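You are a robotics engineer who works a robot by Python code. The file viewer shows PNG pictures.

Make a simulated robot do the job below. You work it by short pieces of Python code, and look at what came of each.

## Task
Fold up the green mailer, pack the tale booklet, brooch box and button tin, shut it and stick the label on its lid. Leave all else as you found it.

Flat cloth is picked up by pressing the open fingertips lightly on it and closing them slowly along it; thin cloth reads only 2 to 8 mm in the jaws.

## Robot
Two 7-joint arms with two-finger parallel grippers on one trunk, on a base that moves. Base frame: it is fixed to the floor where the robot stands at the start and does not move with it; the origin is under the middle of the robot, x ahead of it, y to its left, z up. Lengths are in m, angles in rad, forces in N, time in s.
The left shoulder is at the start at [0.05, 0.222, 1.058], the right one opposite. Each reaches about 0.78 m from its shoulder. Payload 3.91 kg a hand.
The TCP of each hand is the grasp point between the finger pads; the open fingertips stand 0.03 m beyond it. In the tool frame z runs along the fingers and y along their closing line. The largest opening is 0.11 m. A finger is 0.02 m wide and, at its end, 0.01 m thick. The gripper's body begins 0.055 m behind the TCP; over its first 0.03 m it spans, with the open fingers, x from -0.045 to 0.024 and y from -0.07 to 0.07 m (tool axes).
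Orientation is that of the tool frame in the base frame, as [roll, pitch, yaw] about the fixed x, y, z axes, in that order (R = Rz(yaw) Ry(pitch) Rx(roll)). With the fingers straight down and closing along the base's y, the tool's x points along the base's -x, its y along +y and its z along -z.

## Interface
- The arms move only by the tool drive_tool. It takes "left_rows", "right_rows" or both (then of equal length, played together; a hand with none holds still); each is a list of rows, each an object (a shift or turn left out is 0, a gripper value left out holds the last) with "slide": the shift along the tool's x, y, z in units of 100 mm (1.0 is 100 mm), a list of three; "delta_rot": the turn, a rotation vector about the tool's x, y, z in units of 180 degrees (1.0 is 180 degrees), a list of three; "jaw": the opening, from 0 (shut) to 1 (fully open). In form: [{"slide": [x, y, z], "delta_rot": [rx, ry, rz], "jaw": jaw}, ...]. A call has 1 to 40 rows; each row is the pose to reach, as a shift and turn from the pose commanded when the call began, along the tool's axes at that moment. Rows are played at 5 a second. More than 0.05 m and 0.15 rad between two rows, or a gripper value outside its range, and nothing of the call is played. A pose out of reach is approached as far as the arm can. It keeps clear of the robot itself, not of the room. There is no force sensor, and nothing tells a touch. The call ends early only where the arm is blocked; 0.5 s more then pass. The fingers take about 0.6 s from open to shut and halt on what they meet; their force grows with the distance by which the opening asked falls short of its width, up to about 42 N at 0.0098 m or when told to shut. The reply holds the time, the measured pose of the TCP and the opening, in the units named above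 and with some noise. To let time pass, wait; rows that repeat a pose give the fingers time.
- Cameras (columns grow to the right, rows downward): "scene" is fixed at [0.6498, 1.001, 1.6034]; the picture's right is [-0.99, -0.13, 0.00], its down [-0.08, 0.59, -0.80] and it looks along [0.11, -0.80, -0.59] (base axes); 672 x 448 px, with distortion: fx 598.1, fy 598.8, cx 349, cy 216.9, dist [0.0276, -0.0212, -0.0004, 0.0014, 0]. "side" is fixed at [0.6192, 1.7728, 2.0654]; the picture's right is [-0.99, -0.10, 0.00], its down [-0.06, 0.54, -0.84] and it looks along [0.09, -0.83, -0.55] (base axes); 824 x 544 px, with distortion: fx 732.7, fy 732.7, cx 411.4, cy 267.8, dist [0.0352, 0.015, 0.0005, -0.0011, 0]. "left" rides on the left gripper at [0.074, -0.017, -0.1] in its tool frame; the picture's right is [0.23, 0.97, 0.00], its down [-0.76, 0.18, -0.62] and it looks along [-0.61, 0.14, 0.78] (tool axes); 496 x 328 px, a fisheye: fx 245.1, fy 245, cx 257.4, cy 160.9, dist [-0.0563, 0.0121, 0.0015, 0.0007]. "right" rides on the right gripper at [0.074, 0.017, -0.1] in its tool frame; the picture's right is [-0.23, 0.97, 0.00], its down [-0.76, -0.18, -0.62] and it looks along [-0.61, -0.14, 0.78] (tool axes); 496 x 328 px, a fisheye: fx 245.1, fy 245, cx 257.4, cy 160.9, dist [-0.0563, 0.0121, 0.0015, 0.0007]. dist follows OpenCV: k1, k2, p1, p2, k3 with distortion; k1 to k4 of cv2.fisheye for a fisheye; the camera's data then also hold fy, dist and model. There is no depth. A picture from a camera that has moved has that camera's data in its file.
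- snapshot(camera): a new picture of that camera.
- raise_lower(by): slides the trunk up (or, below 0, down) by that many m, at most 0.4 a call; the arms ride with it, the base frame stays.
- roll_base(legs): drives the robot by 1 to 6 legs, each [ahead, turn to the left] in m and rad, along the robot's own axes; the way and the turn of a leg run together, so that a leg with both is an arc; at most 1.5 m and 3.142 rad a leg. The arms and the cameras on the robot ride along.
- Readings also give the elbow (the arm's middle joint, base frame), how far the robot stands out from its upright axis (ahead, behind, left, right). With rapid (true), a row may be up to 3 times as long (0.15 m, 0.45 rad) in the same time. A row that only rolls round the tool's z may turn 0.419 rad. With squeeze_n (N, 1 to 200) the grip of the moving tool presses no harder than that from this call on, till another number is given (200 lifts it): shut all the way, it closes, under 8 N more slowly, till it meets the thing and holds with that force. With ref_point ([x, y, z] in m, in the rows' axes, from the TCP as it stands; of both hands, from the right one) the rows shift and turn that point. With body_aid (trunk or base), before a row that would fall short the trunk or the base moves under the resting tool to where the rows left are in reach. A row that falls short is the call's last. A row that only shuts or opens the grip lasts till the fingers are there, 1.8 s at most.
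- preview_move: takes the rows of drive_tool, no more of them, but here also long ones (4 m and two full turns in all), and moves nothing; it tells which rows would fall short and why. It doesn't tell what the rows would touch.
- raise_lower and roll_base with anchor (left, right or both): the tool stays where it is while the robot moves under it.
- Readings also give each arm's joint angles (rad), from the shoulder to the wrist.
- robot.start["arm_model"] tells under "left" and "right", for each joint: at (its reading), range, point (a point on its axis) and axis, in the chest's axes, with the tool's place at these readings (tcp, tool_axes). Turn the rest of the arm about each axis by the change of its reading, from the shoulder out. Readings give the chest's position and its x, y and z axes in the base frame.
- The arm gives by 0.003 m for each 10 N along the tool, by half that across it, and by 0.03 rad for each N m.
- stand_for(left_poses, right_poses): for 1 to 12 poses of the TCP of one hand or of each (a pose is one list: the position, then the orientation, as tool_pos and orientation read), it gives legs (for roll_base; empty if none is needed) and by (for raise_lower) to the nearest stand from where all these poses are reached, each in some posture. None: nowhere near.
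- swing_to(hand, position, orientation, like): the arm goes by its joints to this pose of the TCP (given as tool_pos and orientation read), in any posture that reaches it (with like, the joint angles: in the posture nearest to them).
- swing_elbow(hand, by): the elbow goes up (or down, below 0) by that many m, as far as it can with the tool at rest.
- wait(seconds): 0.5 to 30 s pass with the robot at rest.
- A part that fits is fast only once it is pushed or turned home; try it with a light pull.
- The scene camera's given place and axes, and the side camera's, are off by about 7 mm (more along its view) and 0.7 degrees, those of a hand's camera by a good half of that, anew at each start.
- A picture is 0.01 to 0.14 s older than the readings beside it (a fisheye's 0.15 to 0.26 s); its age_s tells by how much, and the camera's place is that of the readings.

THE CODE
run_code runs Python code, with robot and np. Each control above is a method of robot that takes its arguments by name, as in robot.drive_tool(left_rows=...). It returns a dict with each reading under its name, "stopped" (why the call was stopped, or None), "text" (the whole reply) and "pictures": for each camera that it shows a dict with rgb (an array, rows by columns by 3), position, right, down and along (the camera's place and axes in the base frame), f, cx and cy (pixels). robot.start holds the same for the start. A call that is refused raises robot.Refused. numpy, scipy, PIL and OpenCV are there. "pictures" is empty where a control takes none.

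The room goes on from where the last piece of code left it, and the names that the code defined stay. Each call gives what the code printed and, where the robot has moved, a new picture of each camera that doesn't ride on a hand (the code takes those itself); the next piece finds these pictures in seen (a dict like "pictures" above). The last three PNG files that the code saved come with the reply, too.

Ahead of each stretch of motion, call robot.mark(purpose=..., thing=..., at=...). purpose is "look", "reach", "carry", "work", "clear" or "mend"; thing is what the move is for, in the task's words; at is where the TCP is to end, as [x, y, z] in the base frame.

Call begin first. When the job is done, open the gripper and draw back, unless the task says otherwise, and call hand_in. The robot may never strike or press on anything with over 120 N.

Request:
begin()

```text
The code runs in /workdir/runs/start0.
clock: 0.0
left_tool_pos: [0.4022, -0.0439, 0.9969]
left_orientation: [-3.142, 0.001, -3.14]
left_grip_width: 0.11
left_joint angles: [1.663, 0.068, -1.253, 1.484, 1.639, -1.901, 1.442]
left_elbow: [0.3438, 0.2232, 1.0939]
right_tool_pos: [0.3023, -0.354, 0.9278]
right_orientation: [3.141, 0.001, -3.141]
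right_grip_width: 0.1098
right_joint angles: [0.133, 1.785, -0.016, 2.241, 1.812, -1.532, 0.651]
right_elbow: [0.0614, -0.5137, 1.1238]
trunk travel left (down, up): [-0.3, 0.182]
robot x, y, heading: [-0.002, 0.0005, -0.001]
stands out: [0.446, 0.293, 0.293, 0.582]
chest position: [0.0009, 0.0002, 1.058]
chest axes: [[1.0, 0.0, 0.0], [0.0, 1.0, 0.0], [0.0, 0.0, 1.0]]
at 0 s; pictures: scene, side
```

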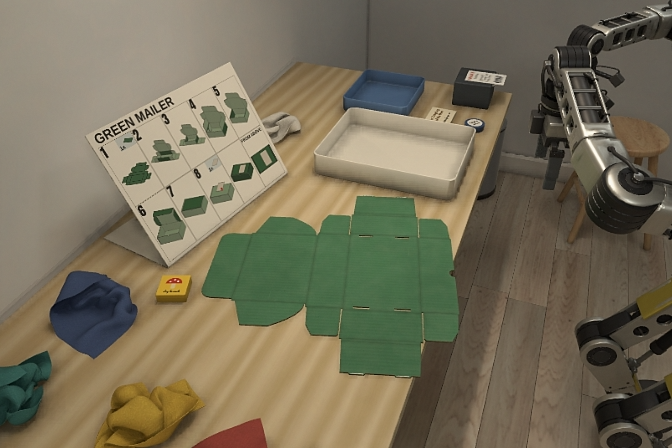

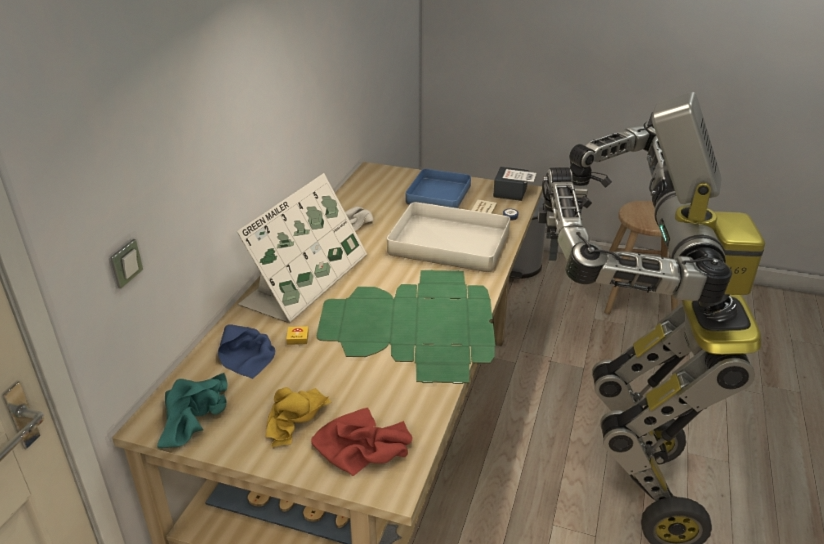

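```python
import cv2, json
from PIL import Image
print(robot.start.keys())
for k,v in robot.start.items():
    if k not in('pictures','text'): print(k, v)
P=robot.start['pictures']
for c in P:
    print(c,{k:v for k,v in P[c].items() if k!='rgb'})
def crop(img,x0,y0,x1,y1,s,name):
    a=img[y0:y1,x0:x1]
    a=cv2.resize(a,None,fx=s,fy=s,interpolation=cv2.INTER_CUBIC)
    Image.fromarray(a).save(name)
crop(P['scene']['rgb'],70,50,300,280,5,'a.png')
crop(P['scene']['rgb'],190,180,480,390,4,'b.png')
crop(P['scene']['rgb'],400,50,530,150,8,'c.png')
```

```text
dict_keys(['stopped', 'text', 'clock', 'left_tool_pos', 'left_orientation', 'left_grip_width', 'left_joint angles', 'left_elbow', 'right_tool_pos', 'right_orientation', 'right_grip_width', 'right_joint angles', 'right_elbow', 'trunk travel left (down, up)', 'robot x, y, heading', 'stands out', 'chest position', 'chest axes', 'pictures', 'arm_model'])
stopped None
clock 0.0
left_tool_pos [0.4022, -0.0439, 0.9969]
left_orientation [-3.142, 0.001, -3.14]
left_grip_width 0.11
left_joint angles [1.663, 0.068, -1.253, 1.484, 1.639, -1.901, 1.442]
left_elbow [0.3438, 0.2232, 1.0939]
right_tool_pos [0.3023, -0.354, 0.9278]
right_orientation [3.141, 0.001, -3.141]
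right_grip_width 0.1098
right_joint angles [0.133, 1.785, -0.016, 2.241, 1.812, -1.532, 0.651]
right_elbow [0.0614, -0.5137, 1.1238]
trunk travel left (down, up) [-0.3, 0.182]
robot x, y, heading [-0.002, 0.0005, -0.001]
stands out [0.446, 0.293, 0.293, 0.582]
chest position [0.0009, 0.0002, 1.058]
chest axes [[1.0, 0.0, 0.0], [0.0, 1.0, 0.0], [0.0, 0.0, 1.0]]
arm_model {'left': {'at': [1.66295, 0.06737, -1.25315, 1.48318, 1.63817, -1.90031, 1.44199], 'range': [[-1.15192, 2.96706], [-0.40143, 2.56563], [-2.56563, 2.56563], [0.03491, 2.51327], [-2.86234, 2.86234], [-2.00713, 2.00713], [-3.00197, 3.00197]], 'point': [[0.05, 0.1578, 0.0], [0.05, 0.2222, 0.0], [0.1387, 0.2283, 0.0082], [0.3464, 0.2233, 0.0336], [0.3773, 0.1399, 0.0647], [0.4012, -0.0439, 0.1281], [0.4012, -0.0439, 0.0731]], 'axis': [[0.0, -1.0, 0.0], [-0.0919, 0.0, 0.9958], [-0.9935, -0.0674, -0.0917], [0.1083, -0.3116, -0.944], [-0.1218, 0.9383, -0.3237], [-0.9917, -0.1287, 0.0], [0.0, 0.0001, 1.0]], 'slides': [False, False, False, False, False, False, False], 'tcp': [0.4012, -0.0439, -0.0619], 'tool_axes': [[-1.0, -0.0002, 0.0], [-0.0002, 1.0, -0.0001], [0.0, -0.0001, -1.0]]}, 'right': {'at': [0.13334, 1.78634, -0.01536, 2.24188, 1.81252, -1.53153, 0.65083], 'range': [[-1.15192, 2.96706], [-0.40143, 2.56563], [-2.56563, 2.56563], [0.03491, 2.51327], [-2.86234, 2.86234], [-2.00713, 2.00713], [-3.00197, 3.00197]], 'point': [[0.05, -0.1578, 0.0], [0.05, -0.2222, 0.0], [0.0475, -0.3095, 0.0189], [0.0614, -0.513, 0.0654], [0.1466, -0.4726, 0.0666], [0.3024, -0.3542, 0.0589], [0.3024, -0.3542, 0.0039]], 'axis': [[0.0, -1.0, 0.0], [-0.9911, 0.0, -0.133], [-0.0284, -0.9769, 0.212], [-0.1147, 0.2139, 0.9701], [0.7954, 0.6049, -0.0393], [0.6053, -0.796, 0.0004], [0.0002, -0.0003, -1.0]], 'slides': [False, False, False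, False, False, False, False], 'tcp': [0.3024, -0.3542, -0.1311], 'tool_axes': [[-1.0, 0.0007, -0.0002], [0.0007, 1.0, -0.0003], [0.0002, -0.0003, -1.0]]}}
scene {'position': array([0.6498, 1.001 , 1.6034]), 'right': array([-0.9911, -0.1332,  0.    ]), 'down': array([-0.0793,  0.5896, -0.8038]), 'along': array([ 0.1071, -0.7967, -0.5949]), 'f': 598.1, 'cx': 349.0, 'cy': 216.9, 'fy': 598.8, 'dist': array([ 0.0276, -0.0212, -0.0004,  0.0014,  0.    ]), 'model': 'radial', 'age_s': 0.025}
right {'position': array([ 0.2301, -0.3368,  1.0262]), 'right': array([2.277e-01, 9.737e-01, 2.000e-04]), 'down': array([ 0.7609, -0.178 ,  0.624 ]), 'along': array([ 0.6076, -0.142 , -0.7814]), 'f': 245.1, 'cx': 257.4, 'cy': 160.9, 'fy': 245.0, 'dist': array([-0.0563,  0.0121,  0.0015,  0.0007]), 'model': 'fisheye', 'age_s': 0.206}
left {'position': array([ 0.3272, -0.0615,  1.0964]), 'right': array([-2.286e-01,  9.735e-01, -6.000e-04]), 'down': array([0.7613, 0.1792, 0.6232]), 'along': array([ 0.6068,  0.142 , -0.7821]), 'f': 245.1, 'cx': 257.4, 'cy': 160.9, 'fy': 245.0, 'dist': array([-0.0563,  0.0121,  0.0015,  0.0007]), 'model': 'fisheye', 'age_s': 0.229}
side {'position': array([0.6192, 1.7728, 2.0654]), 'right': array([-0.9946, -0.1037,  0.    ]), 'down': array([-0.0568,  0.5444, -0.8369]), 'along': array([ 0.0868, -0.8324, -0.5474]), 'f': 732.7, 'cx': 411.4, 'cy': 267.8, 'fy': 732.7, 'dist': array([ 0.0352,  0.015 ,  0.0005, -0.0011,  0.    ]), 'model': 'radial', 'age_s': 0.05}
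at 0 s; pictures: a.png, b.png, c.png
```

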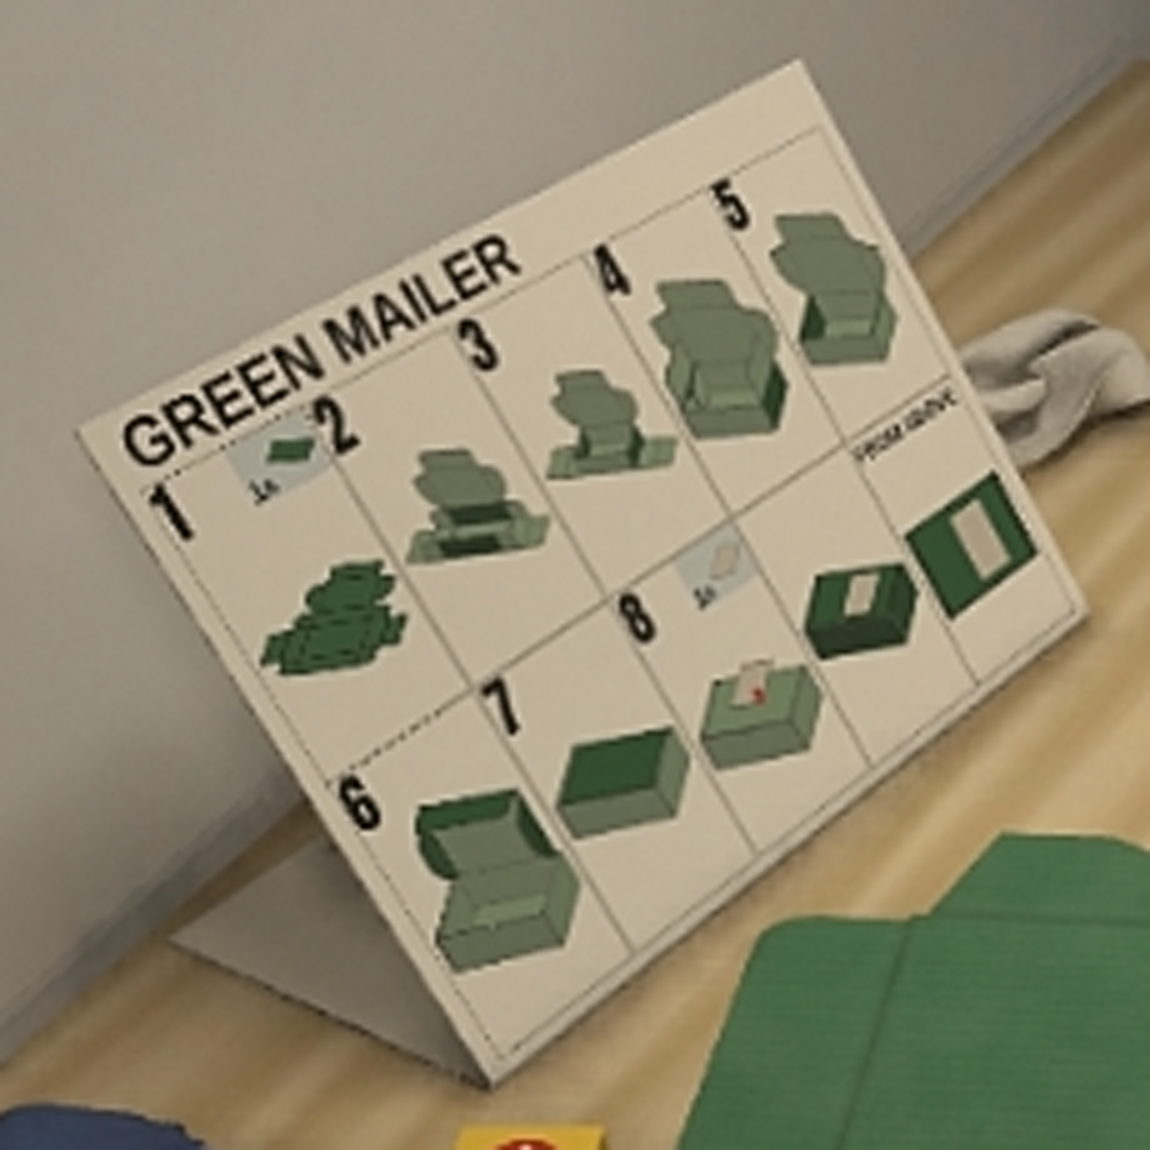

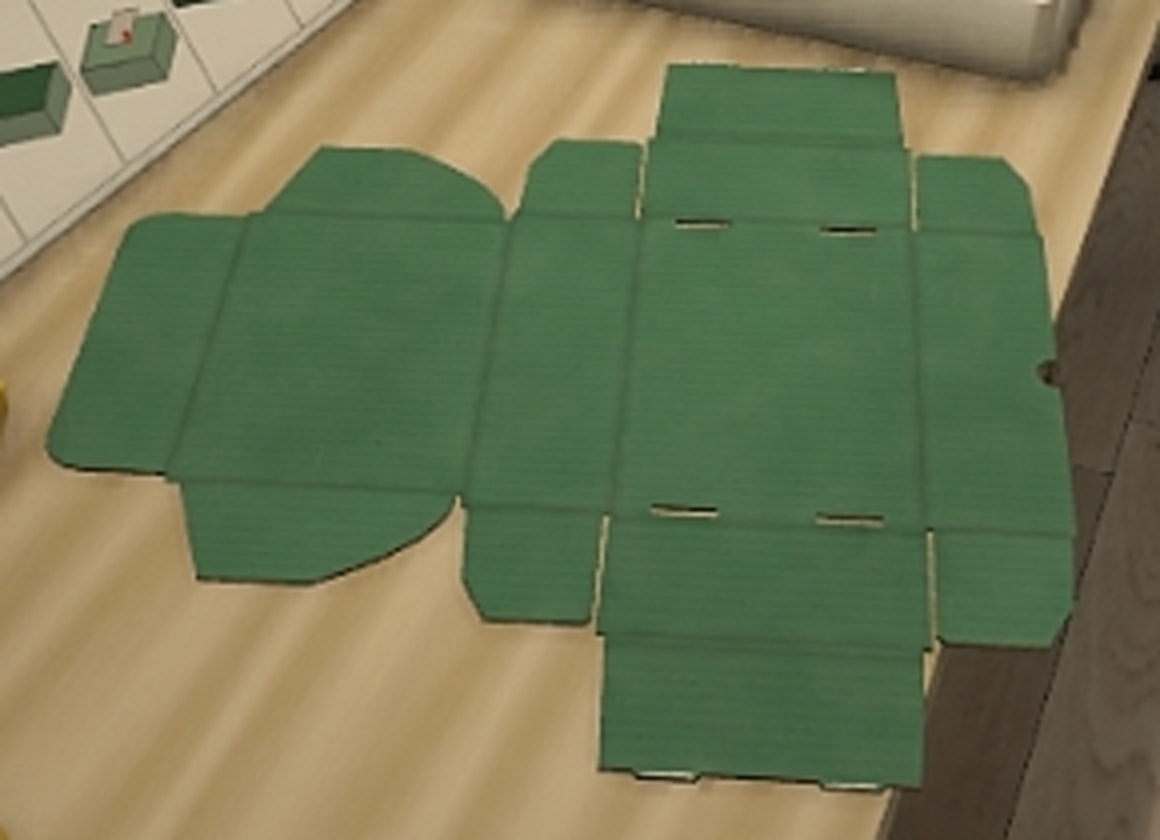

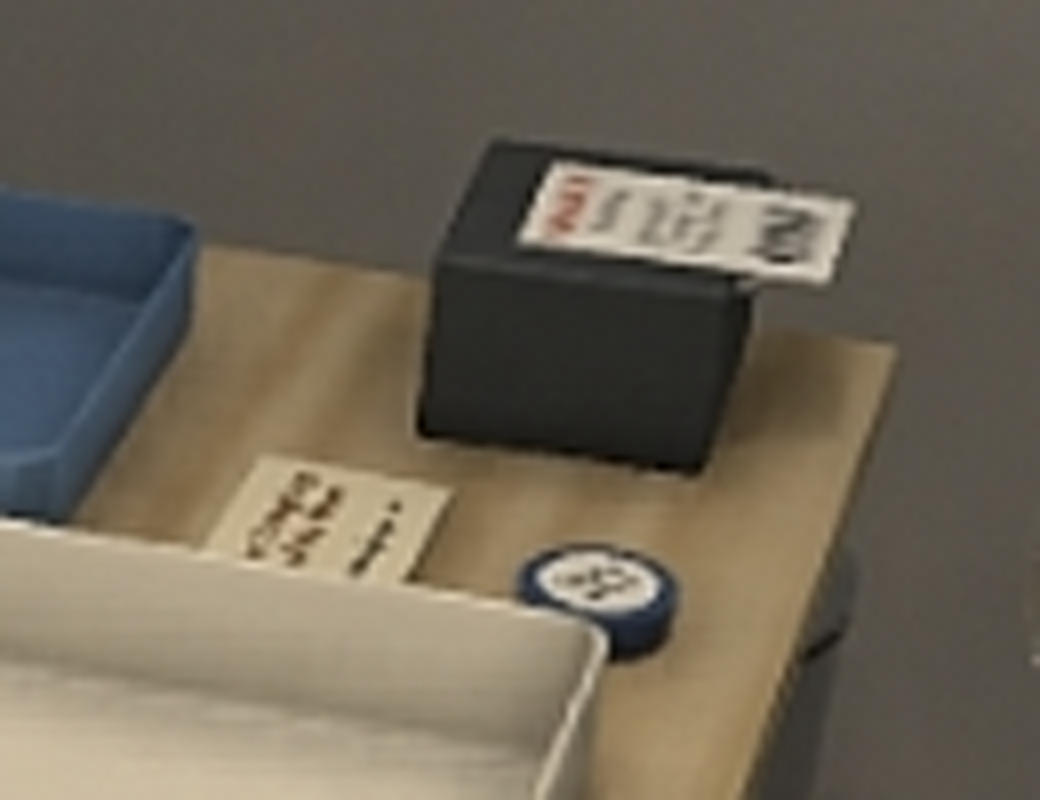

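```python
def save(img,name,s=2):
    Image.fromarray(cv2.resize(img,None,fx=s,fy=s,interpolation=cv2.INTER_CUBIC)).save(name)
save(P['left']['rgb'],'a.png',2.5)
save(P['right']['rgb'],'b.png',2.5)
crop(P['side']['rgb'],220,150,560,400,4,'c.png')
```

```text
at 0 s; pictures: a.png, b.png, c.png
```

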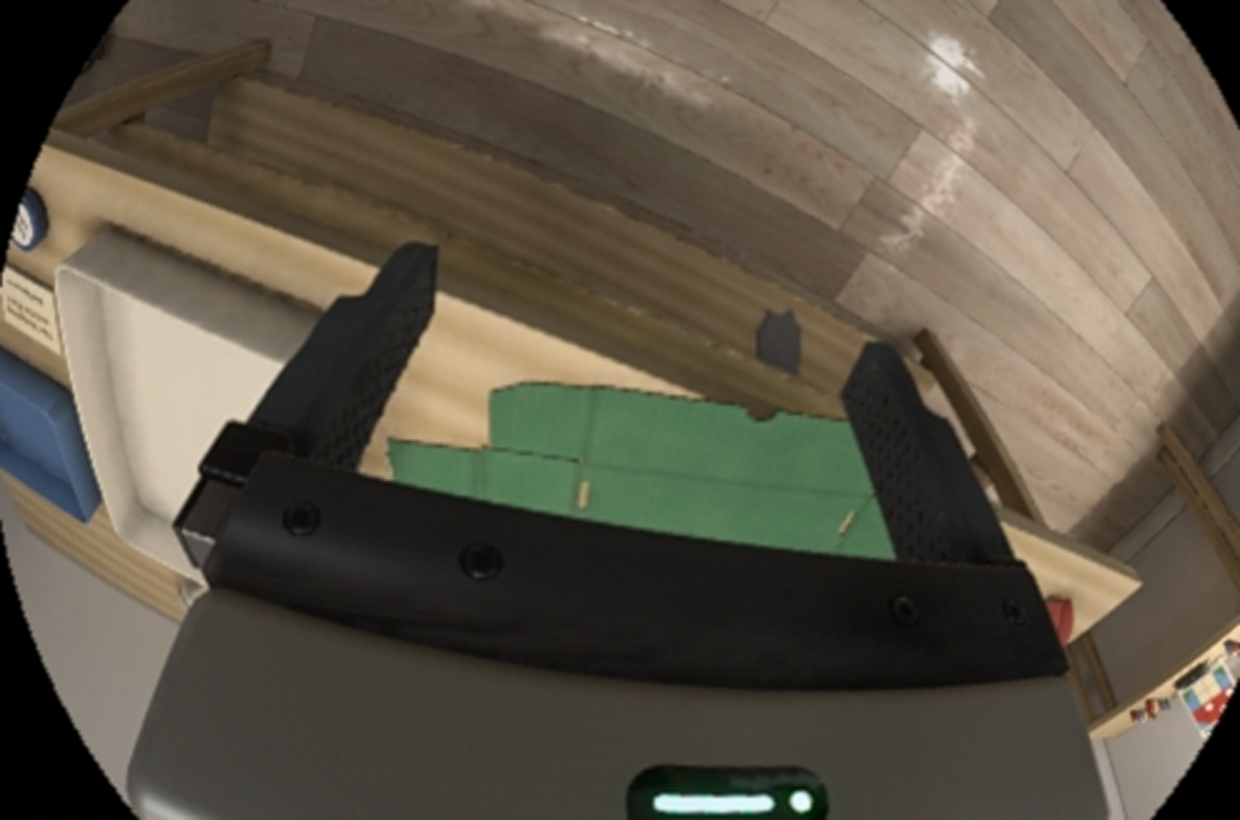

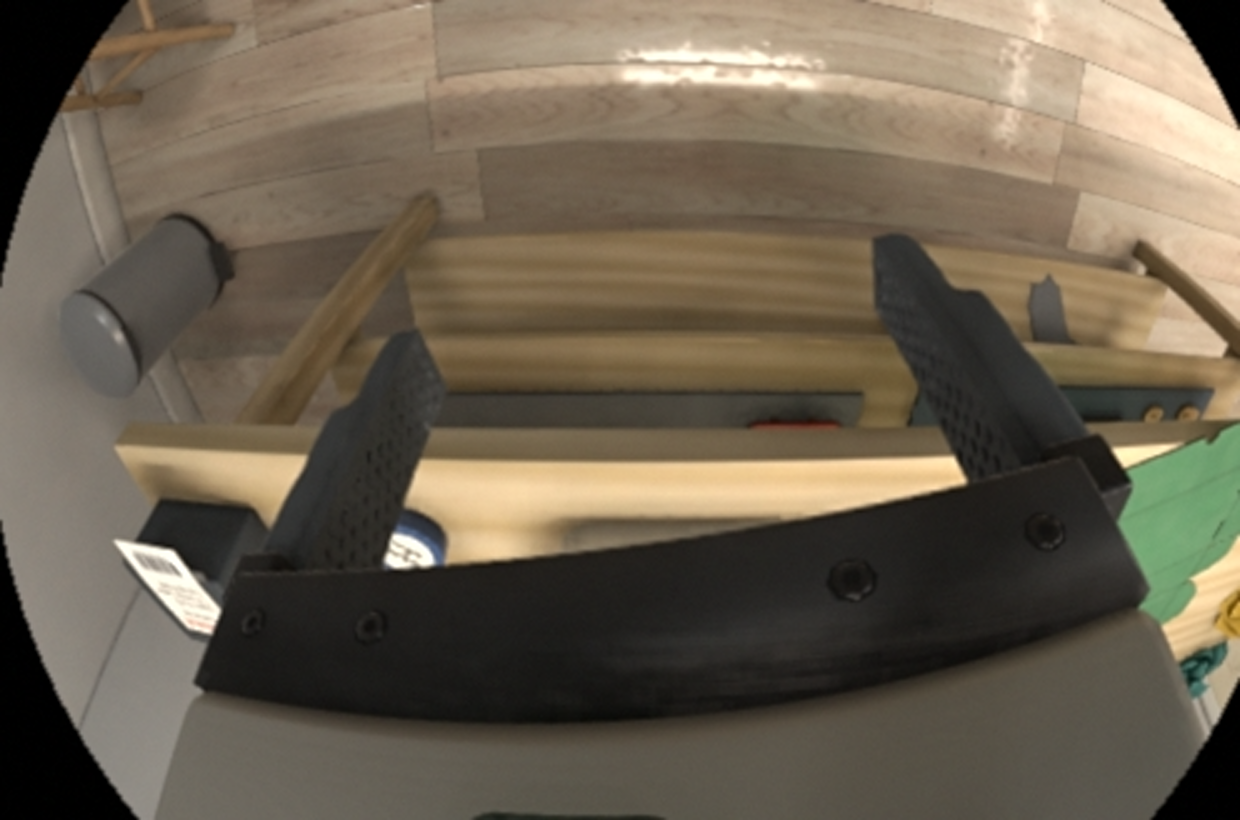

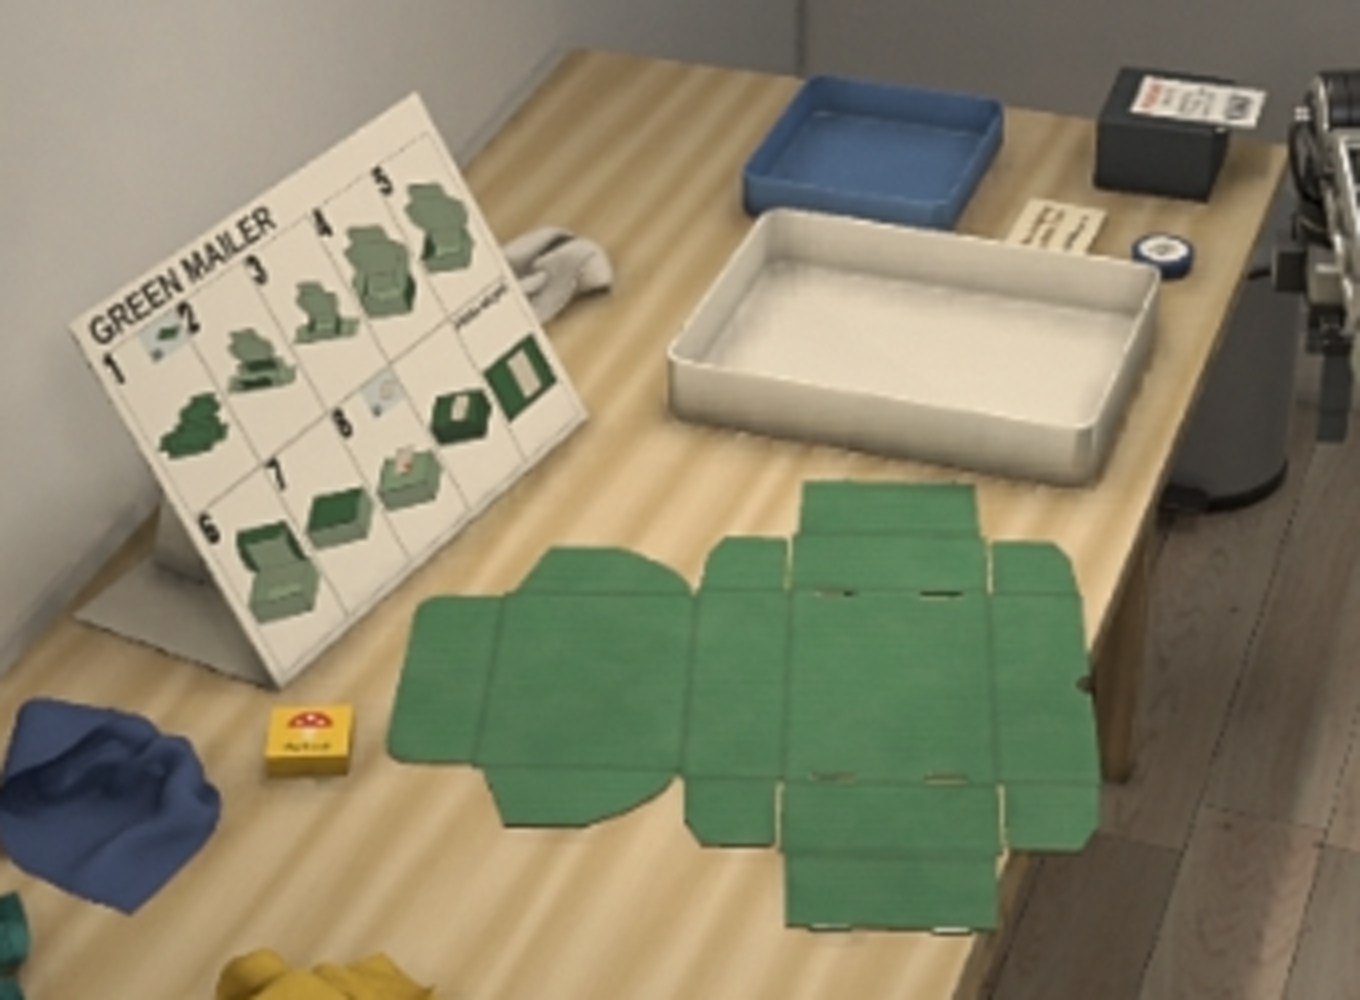

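```python
import numpy as np, time
from scipy.spatial.transform import Rotation as Rot
def snap(c,n=1):
    ps=[robot.snapshot(camera=c) for _ in range(n)]
    p=dict(ps[-1]['pictures'][c])
    if n>1: p['rgb']=np.mean([q['pictures'][c]['rgb'].astype(float) for q in ps],0).round().astype(np.uint8)
    p['reply']={k:v for k,v in ps[-1].items() if k not in('pictures',)}
    return p
def KR(p):
    K=np.array([[p['f'],0,p['cx']],[0,p['fy'],p['cy']],[0,0,1.]])
    R=np.array([p['right'],p['down'],p['along']],float)
    return K,R
def proj(p,X):
    X=np.atleast_2d(np.array(X,float)); K,R=KR(p)
    Xc=(X-p['position'])@R.T
    if p['model']=='fisheye':
        r=np.hypot(Xc[:,0],Xc[:,1])+1e-12; th=np.arctan2(r,Xc[:,2]); d=p['dist']
        td=th*(1+d[0]*th**2+d[1]*th**4+d[2]*th**6+d[3]*th**8)
        return np.c_[K[0,0]*td*Xc[:,0]/r+K[0,2],K[1,1]*td*Xc[:,1]/r+K[1,2]]
    x=Xc[:,0]/Xc[:,2]; y=Xc[:,1]/Xc[:,2]; k1,k2,p1,p2,k3=p['dist']; r2=x*x+y*y
    f=1+k1*r2+k2*r2**2+k3*r2**3
    xd=x*f+2*p1*x*y+p2*(r2+2*x*x); yd=y*f+p1*(r2+2*y*y)+2*p2*x*y
    return np.c_[K[0,0]*xd+K[0,2],K[1,1]*yd+K[1,2]]
def ray(p,uv):
    uv=np.atleast_2d(np.array(uv,float)); K,R=KR(p)
    if p['model']=='fisheye':
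        x=(uv[:,0]-K[0,2])/K[0,0]; y=(uv[:,1]-K[1,2])/K[1,1]; td=np.hypot(x,y)+1e-12; th=td.copy(); d=p['dist']
        for _ in range(20): th=td/(1+d[0]*th**2+d[1]*th**4+d[2]*th**6+d[3]*th**8)
        v=np.c_[np.sin(th)*x/td,np.sin(th)*y/td,np.cos(th)]
    else:
        n=cv2.undistortPoints(uv.reshape(-1,1,2),K,np.array(p['dist'],float)).reshape(-1,2)
        v=np.c_[n,np.ones(len(n))]
    v=v@R
    return v/np.linalg.norm(v,axis=1)[:,None]
def onz(p,uv,z):
    d=ray(p,uv); t=(z-p['position'][2])/d[:,2]
    return p['position']+d*t[:,None]
def tri(obs):
    A=np.zeros((3,3)); b=np.zeros(3)
    for p,uv in obs:
        d=ray(p,uv)[0]; M=np.eye(3)-np.outer(d,d); A+=M; b+=M@p['position']
    X=np.linalg.solve(A,b)
    return X,[np.round(proj(p,X)[0]-uv,1) for p,uv in obs]
S0={c:snap(c,8) for c in('scene','side','left','right')}
print(S0['left']['reply']['text'])
# rectify card
def rect(img,pts,W,H,name):
    M=cv2.getPerspectiveTransform(np.float32(pts),np.float32([[0,0],[W,0],[W,H],[0,H]]))
    a=cv2.warpPerspective(img,M,(W,H),flags=cv2.INTER_LANCZOS4); Image.fromarray(a).save(name)
rect(S0['scene']['rgb'],[[85,135],[229.6,61.3],[287,173],[167.6,266.3]],1500,1060,'a.png')
rect(S0['side']['rgb'],[[237,231],[323.5,172.5],[366.7,254],[289.5,321.7]],1500,1060,'b.png')
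```

```text
taken
at 0 s; pictures: a.png, b.png
```

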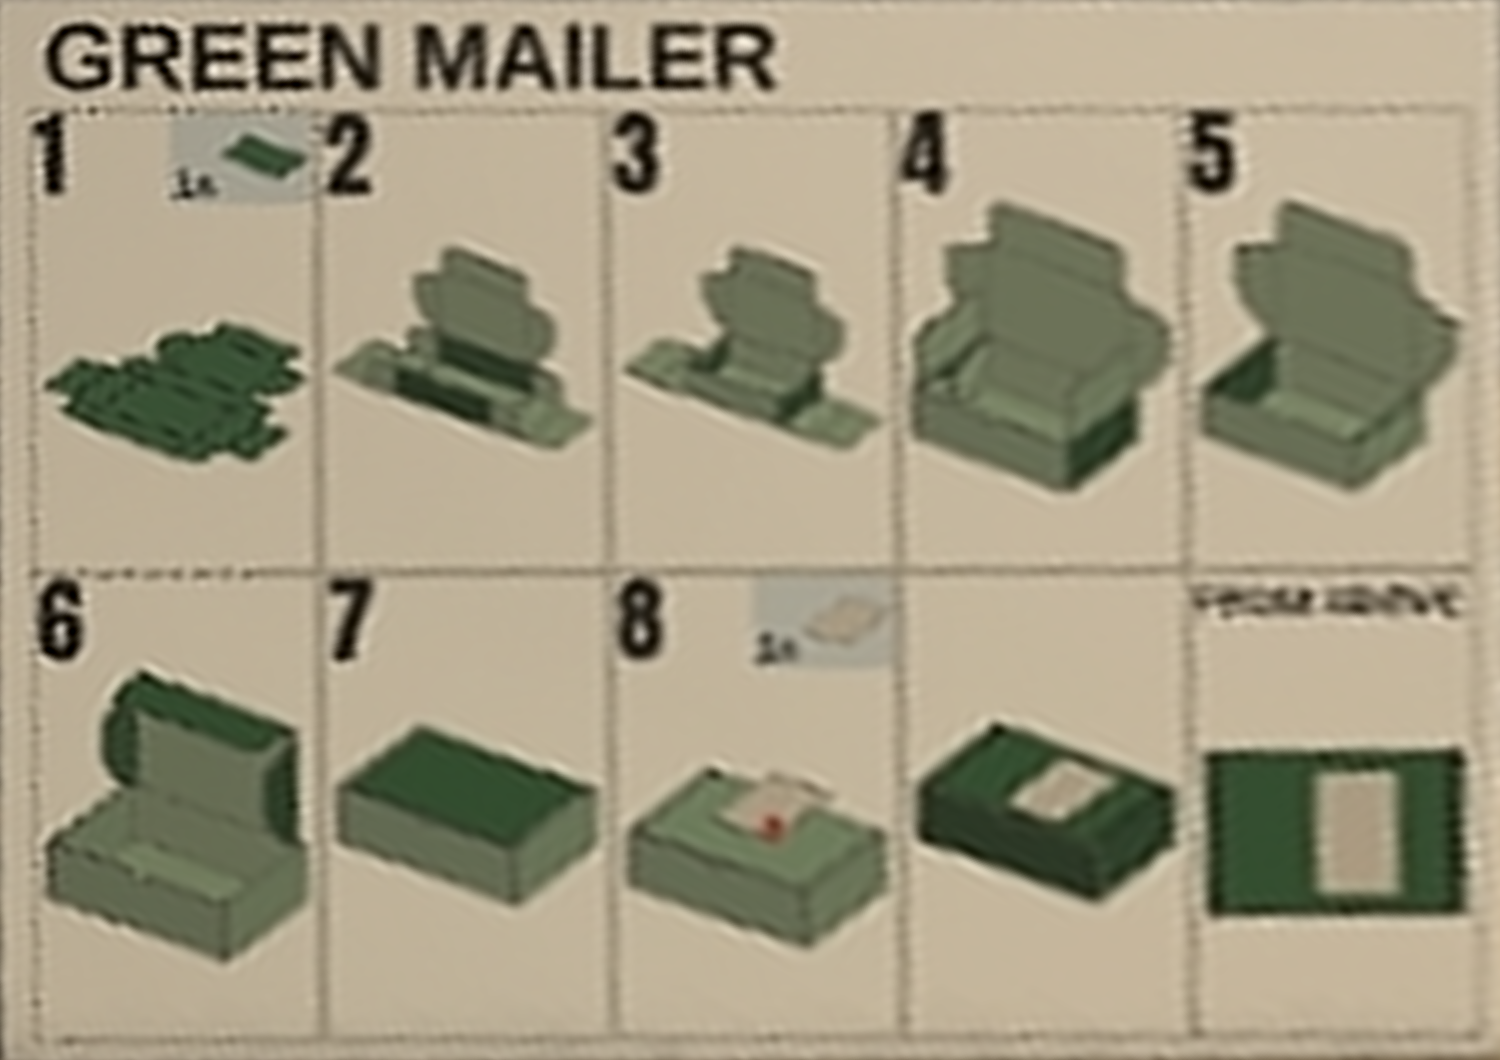

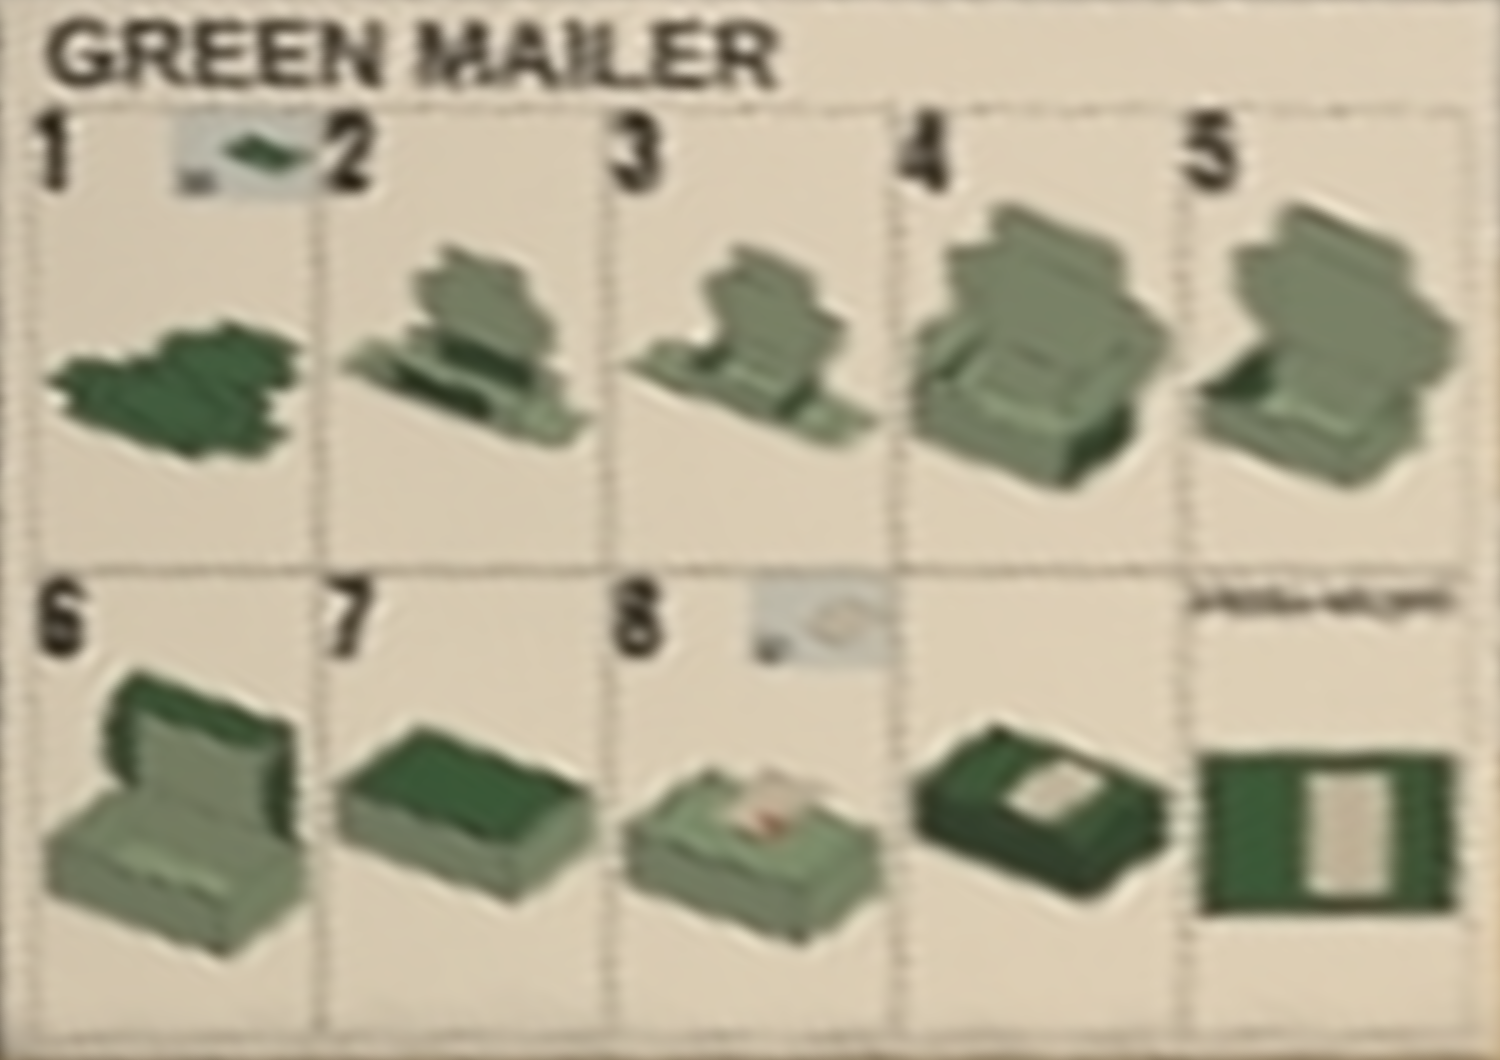

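```python
def gridcrop(img,x0,y0,x1,y1,s,name,step=10,pts=None):
    a=cv2.resize(img[y0:y1,x0:x1],None,fx=s,fy=s,interpolation=cv2.INTER_CUBIC).copy()
    for x in range((x0//step+1)*step,x1,step):
        X=int((x-x0+0.5)*s); cv2.line(a,(X,0),(X,8),(255,255,0),1); cv2.putText(a,str(x),(X-12,20),0,0.35,(255,255,0),1)
    for y in range((y0//step+1)*step,y1,step):
        Y=int((y-y0+0.5)*s); cv2.line(a,(0,Y),(8,Y),(255,255,0),1); cv2.putText(a,str(y),(10,Y+4),0,0.35,(255,255,0),1)
    if pts is not None:
        for u,v in pts: cv2.circle(a,(int((u-x0+.5)*s),int((v-y0+.5)*s)),3,(255,0,0),1)
    Image.fromarray(a).save(name)
# pixel from crop: (X/s + x0 -0.5)
sc=lambda X,Y:(X/4+190-.5,Y/4+180-.5)
sd=lambda X,Y:(X/4+220-.5,Y/4+150-.5)
lf=lambda X,Y:(X/2.5-.5,Y/2.5-.5)
pairs={'R inner far':((668,64),(803,481),None),'R inner near':((895,73),(974,485),(388,439)),
'L inner far':((600,770),(786,925),None),'L inner near':((921,788),(996,929),None),
'lid R tip':((322,146),(551,547),None),'lid L tip':((197,579),(505,826),None),
'notch':((1040,373),(1077,685),(761,420)),
'front R earcorner':((917,156),(992,543),(488,446)),
'slotRnear':((848,231),(941,595),(583,494)),'slotLnear':((849,520),(948,778),(847,522)),
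}
for k,(a,b,c) in pairs.items():
    obs=[(S0['scene'],sc(*a)),(S0['side'],sd(*b))]
    X,e=tri(obs); print(k,X.round(4),e)
    if c:
        X,e=tri(obs+[(S0['left'],lf(*c))]); print('   3',X.round(4),e)
print(S0['left'].keys(), S0['left']['position'],S0['left']['reply'])
```

```text
R inner far [ 0.8176 -0.4219  0.6181] [array([0.5, 0.6]), array([-0.4, -0.5])]
R inner near [ 0.6588 -0.409   0.6334] [array([-1.3,  0.7]), array([ 1. , -0.6])]
   3 [ 0.655  -0.1866  0.7804] [array([-0.5,  2.8]), array([ 0.9, -0.9]), array([-1.5,  1.8])]
L inner far [0.7577 0.3258 0.7593] [array([-0.1, -0.1]), array([0.1, 0. ])]
L inner near [0.619  0.3222 0.7657] [array([-0.7,  0. ]), array([ 0.4, -0. ])]
lid R tip [ 0.9932 -0.1283  0.7383] [array([0.7, 1.8]), array([-0.6, -1.4])]
lid L tip [0.9634 0.238  0.7551] [array([1., 1.]), array([-0.7, -0.7])]
notch [0.5681 0.0302 0.7501] [array([-1.5,  0.7]), array([ 1. , -0.5])]
   3 [0.5691 0.0739 0.7844] [array([-0.3,  2.3]), array([ 1.1, -0.8]), array([-1.3,  1.6])]
front R earcorner [ 0.6392 -0.2524  0.6785] [array([-1.1,  0.4]), array([ 0.8, -0.4])]
   3 [ 0.6385 -0.1063  0.7811] [array([-0.4,  2.3]), array([ 0.6, -1.1]), array([-0.9,  1. ])]
slotRnear [ 0.6776 -0.1584  0.6879] [array([-0.9,  0. ]), array([ 0.7, -0. ])]
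   3 [ 0.673  -0.0315  0.7811] [array([-0.3,  2.6]), array([ 1. , -0.8]), array([-1.4,  1.6])]
slotLnear [0.6595 0.1455 0.7457] [array([-0.4, -0. ]), array([0.2, 0. ])]
   3 [0.6578 0.1874 0.7825] [array([0.1, 2. ]), array([ 0.5, -0.8]), array([-0.8,  0.9])]
dict_keys(['position', 'right', 'down', 'along', 'f', 'cx', 'cy', 'fy', 'dist', 'model', 'age_s', 'rgb', 'reply']) [ 0.3272 -0.0615  1.0964] {'stopped': None, 'text': 'taken', 'taken': ''}
at 0 s; pictures: none, as the robot has not moved
```

```python
def ortho(p,z,xr,yr,res=0.001,name=None,grid=0.05):
    # image: up = +x, left = +y
    xs=np.arange(xr[1],xr[0],-res); ys=np.arange(yr[1],yr[0],-res)
    X,Y=np.meshgrid(xs,ys,indexing='ij')
    uv=proj(p,np.c_[X.ravel(),Y.ravel(),np.full(X.size,z)]).astype(np.float32)
    a=cv2.remap(p['rgb'],uv[:,0].reshape(X.shape),uv[:,1].reshape(X.shape),cv2.INTER_CUBIC)
    if grid:
        for x in np.arange(np.ceil(xr[0]/grid)*grid,xr[1],grid):
            r=int(round((xr[1]-x)/res)); cv2.line(a,(0,r),(10,r),(255,0,0),1); cv2.putText(a,'%.2f'%x,(12,r+4),0,0.4,(255,0,0),1)
            for y in np.arange(np.ceil(yr[0]/grid)*grid,yr[1],grid):
                c=int(round((yr[1]-y)/res)); cv2.drawMarker(a,(c,r),(255,0,0),cv2.MARKER_CROSS,5,1)
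        for y in np.arange(np.ceil(yr[0]/grid)*grid,yr[1],grid):
            c=int(round((yr[1]-y)/res)); cv2.putText(a,'%.2f'%y,(c-16,14),0,0.4,(255,0,0),1)
    if name: Image.fromarray(a).save(name)
    return a
ortho(S0['scene'],0.782,(0.5,1.35),(-0.85,0.75),0.001,'a.png')
ortho(S0['scene'],0.782,(0.52,1.15),(-0.25,0.4),0.0005,'b.png')
ortho(S0['left'],0.782,(0.45,0.9),(-0.65,0.4),0.001,'c.png');
```

```text
at 0 s; pictures: a.png, b.png, c.png
```

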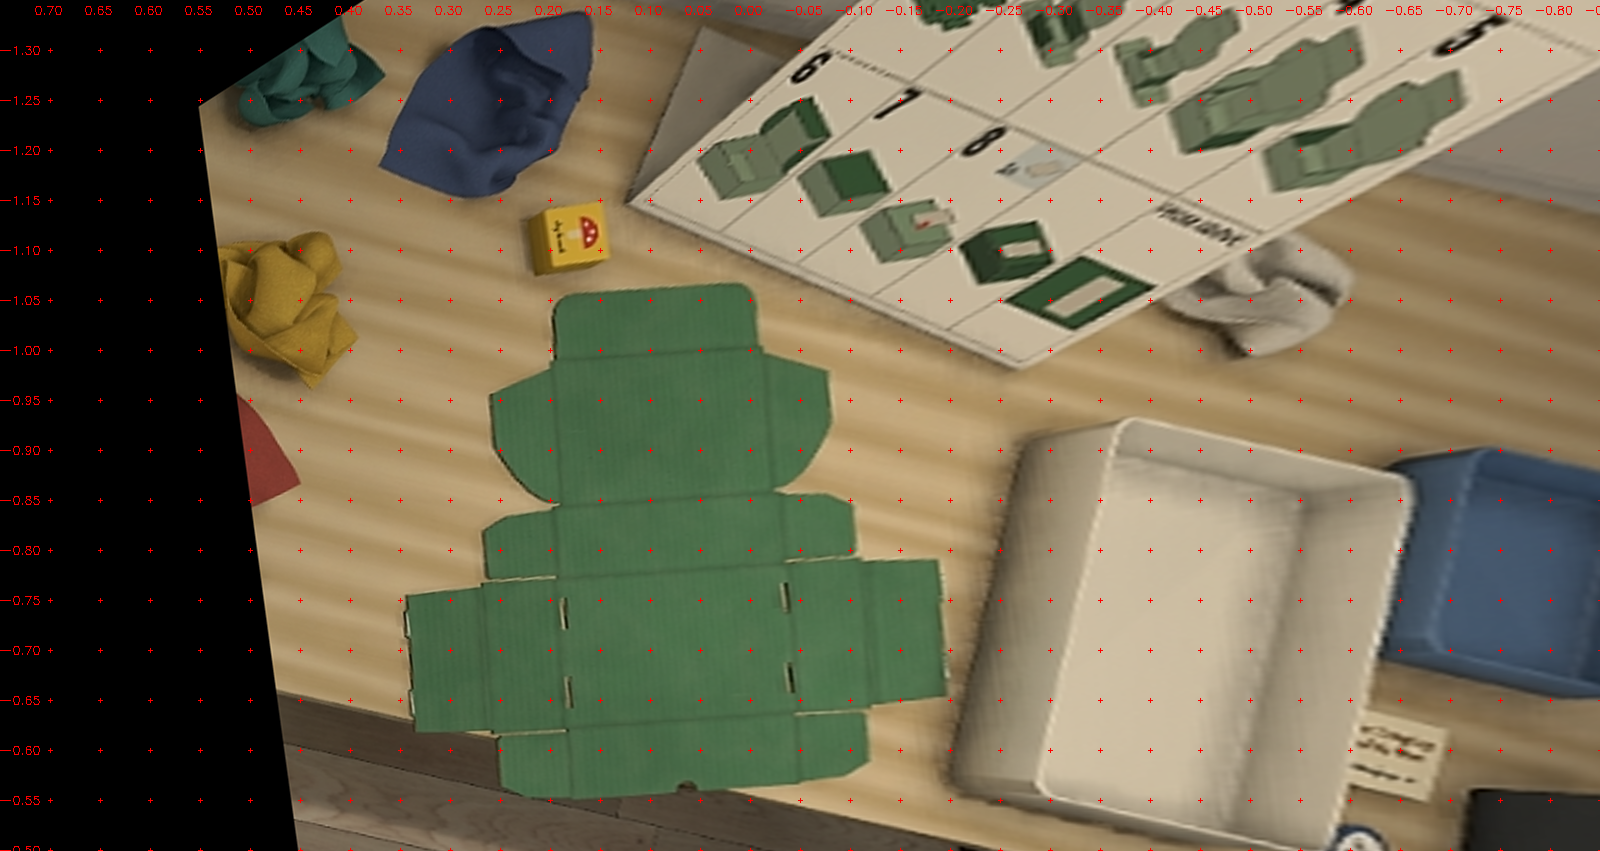

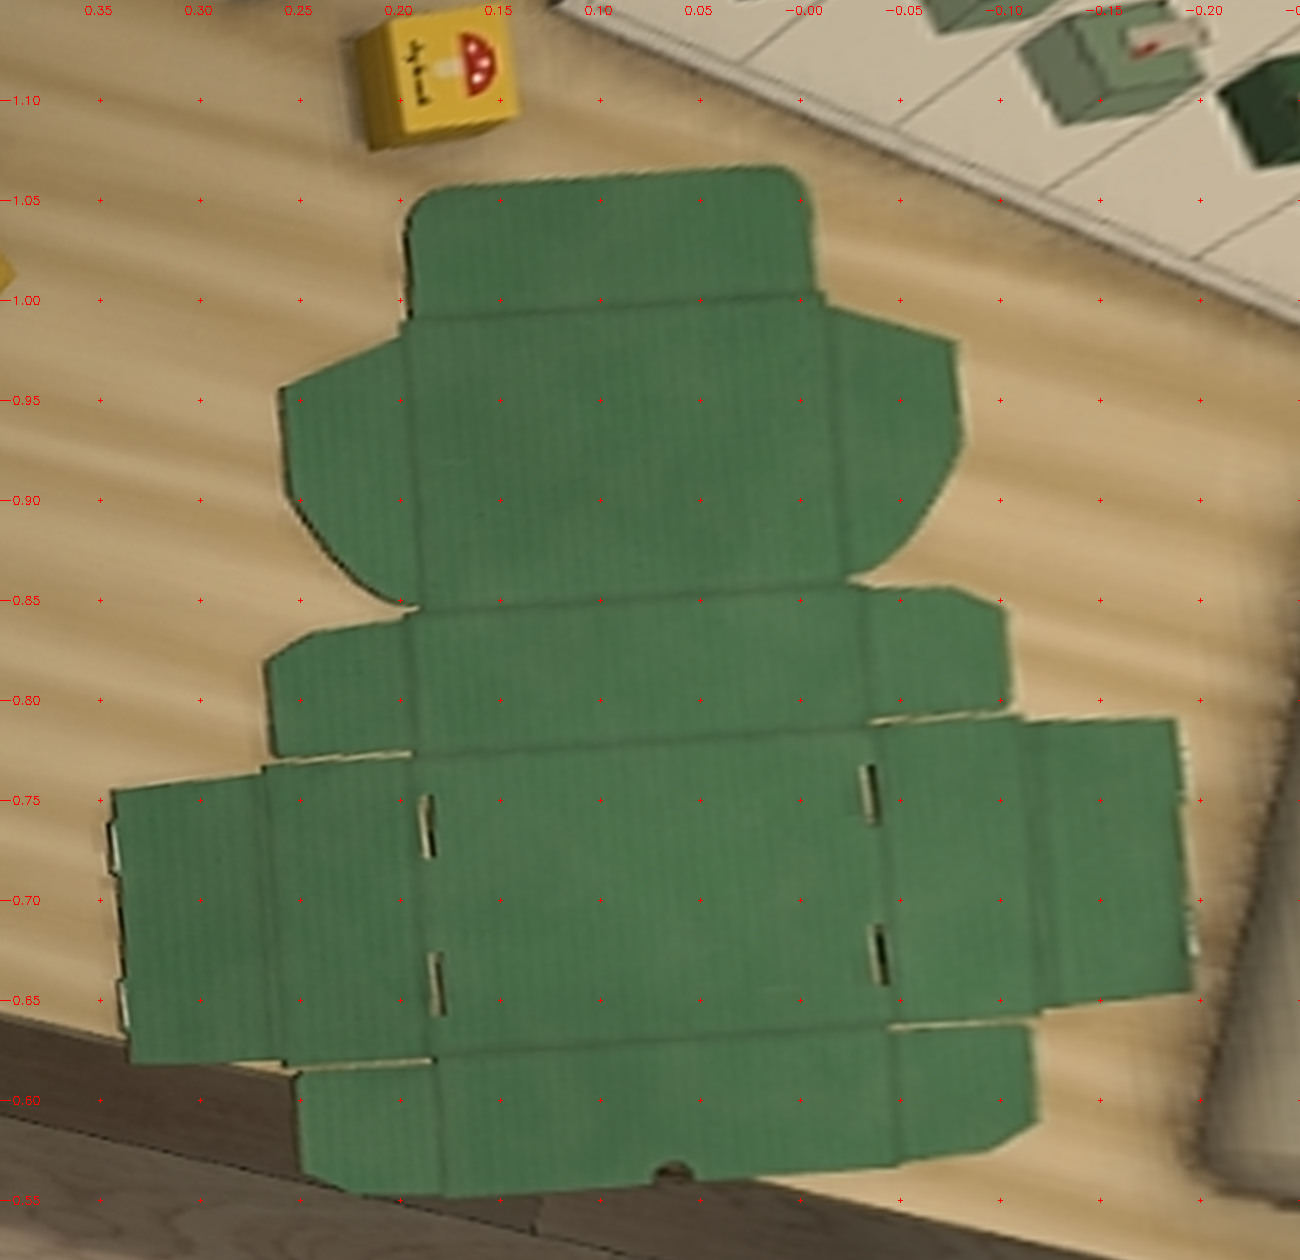

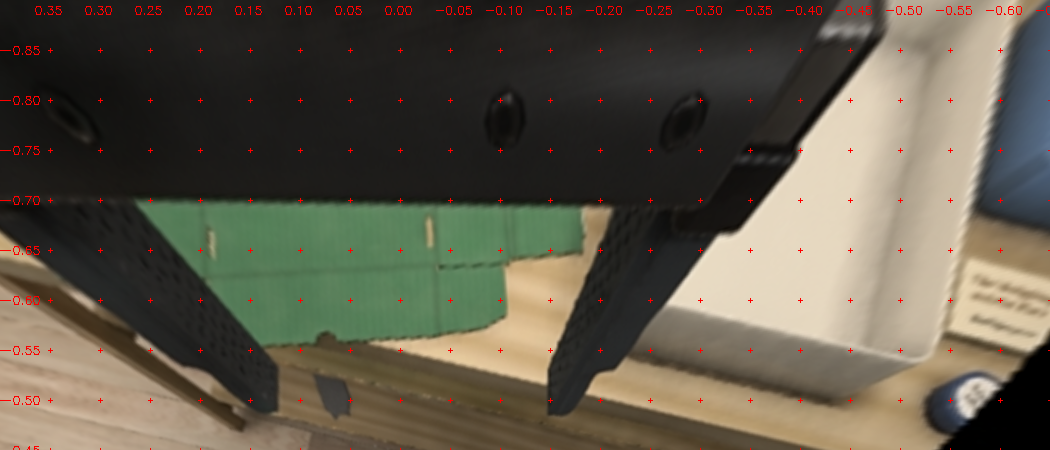

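```python
gridcrop(S0['side']['rgb'],500,70,824,544,2.6,'a.png',20)
gridcrop(S0['side']['rgb'],90,360,520,544,3.4,'b.png',20)
gridcrop(S0['scene']['rgb'],500,0,672,260,4.5,'c.png',20)
print([m for m in dir(robot) if not m.startswith('_')])
```

```text
['Refused', 'start']
at 0 s; pictures: a.png, b.png, c.png
```

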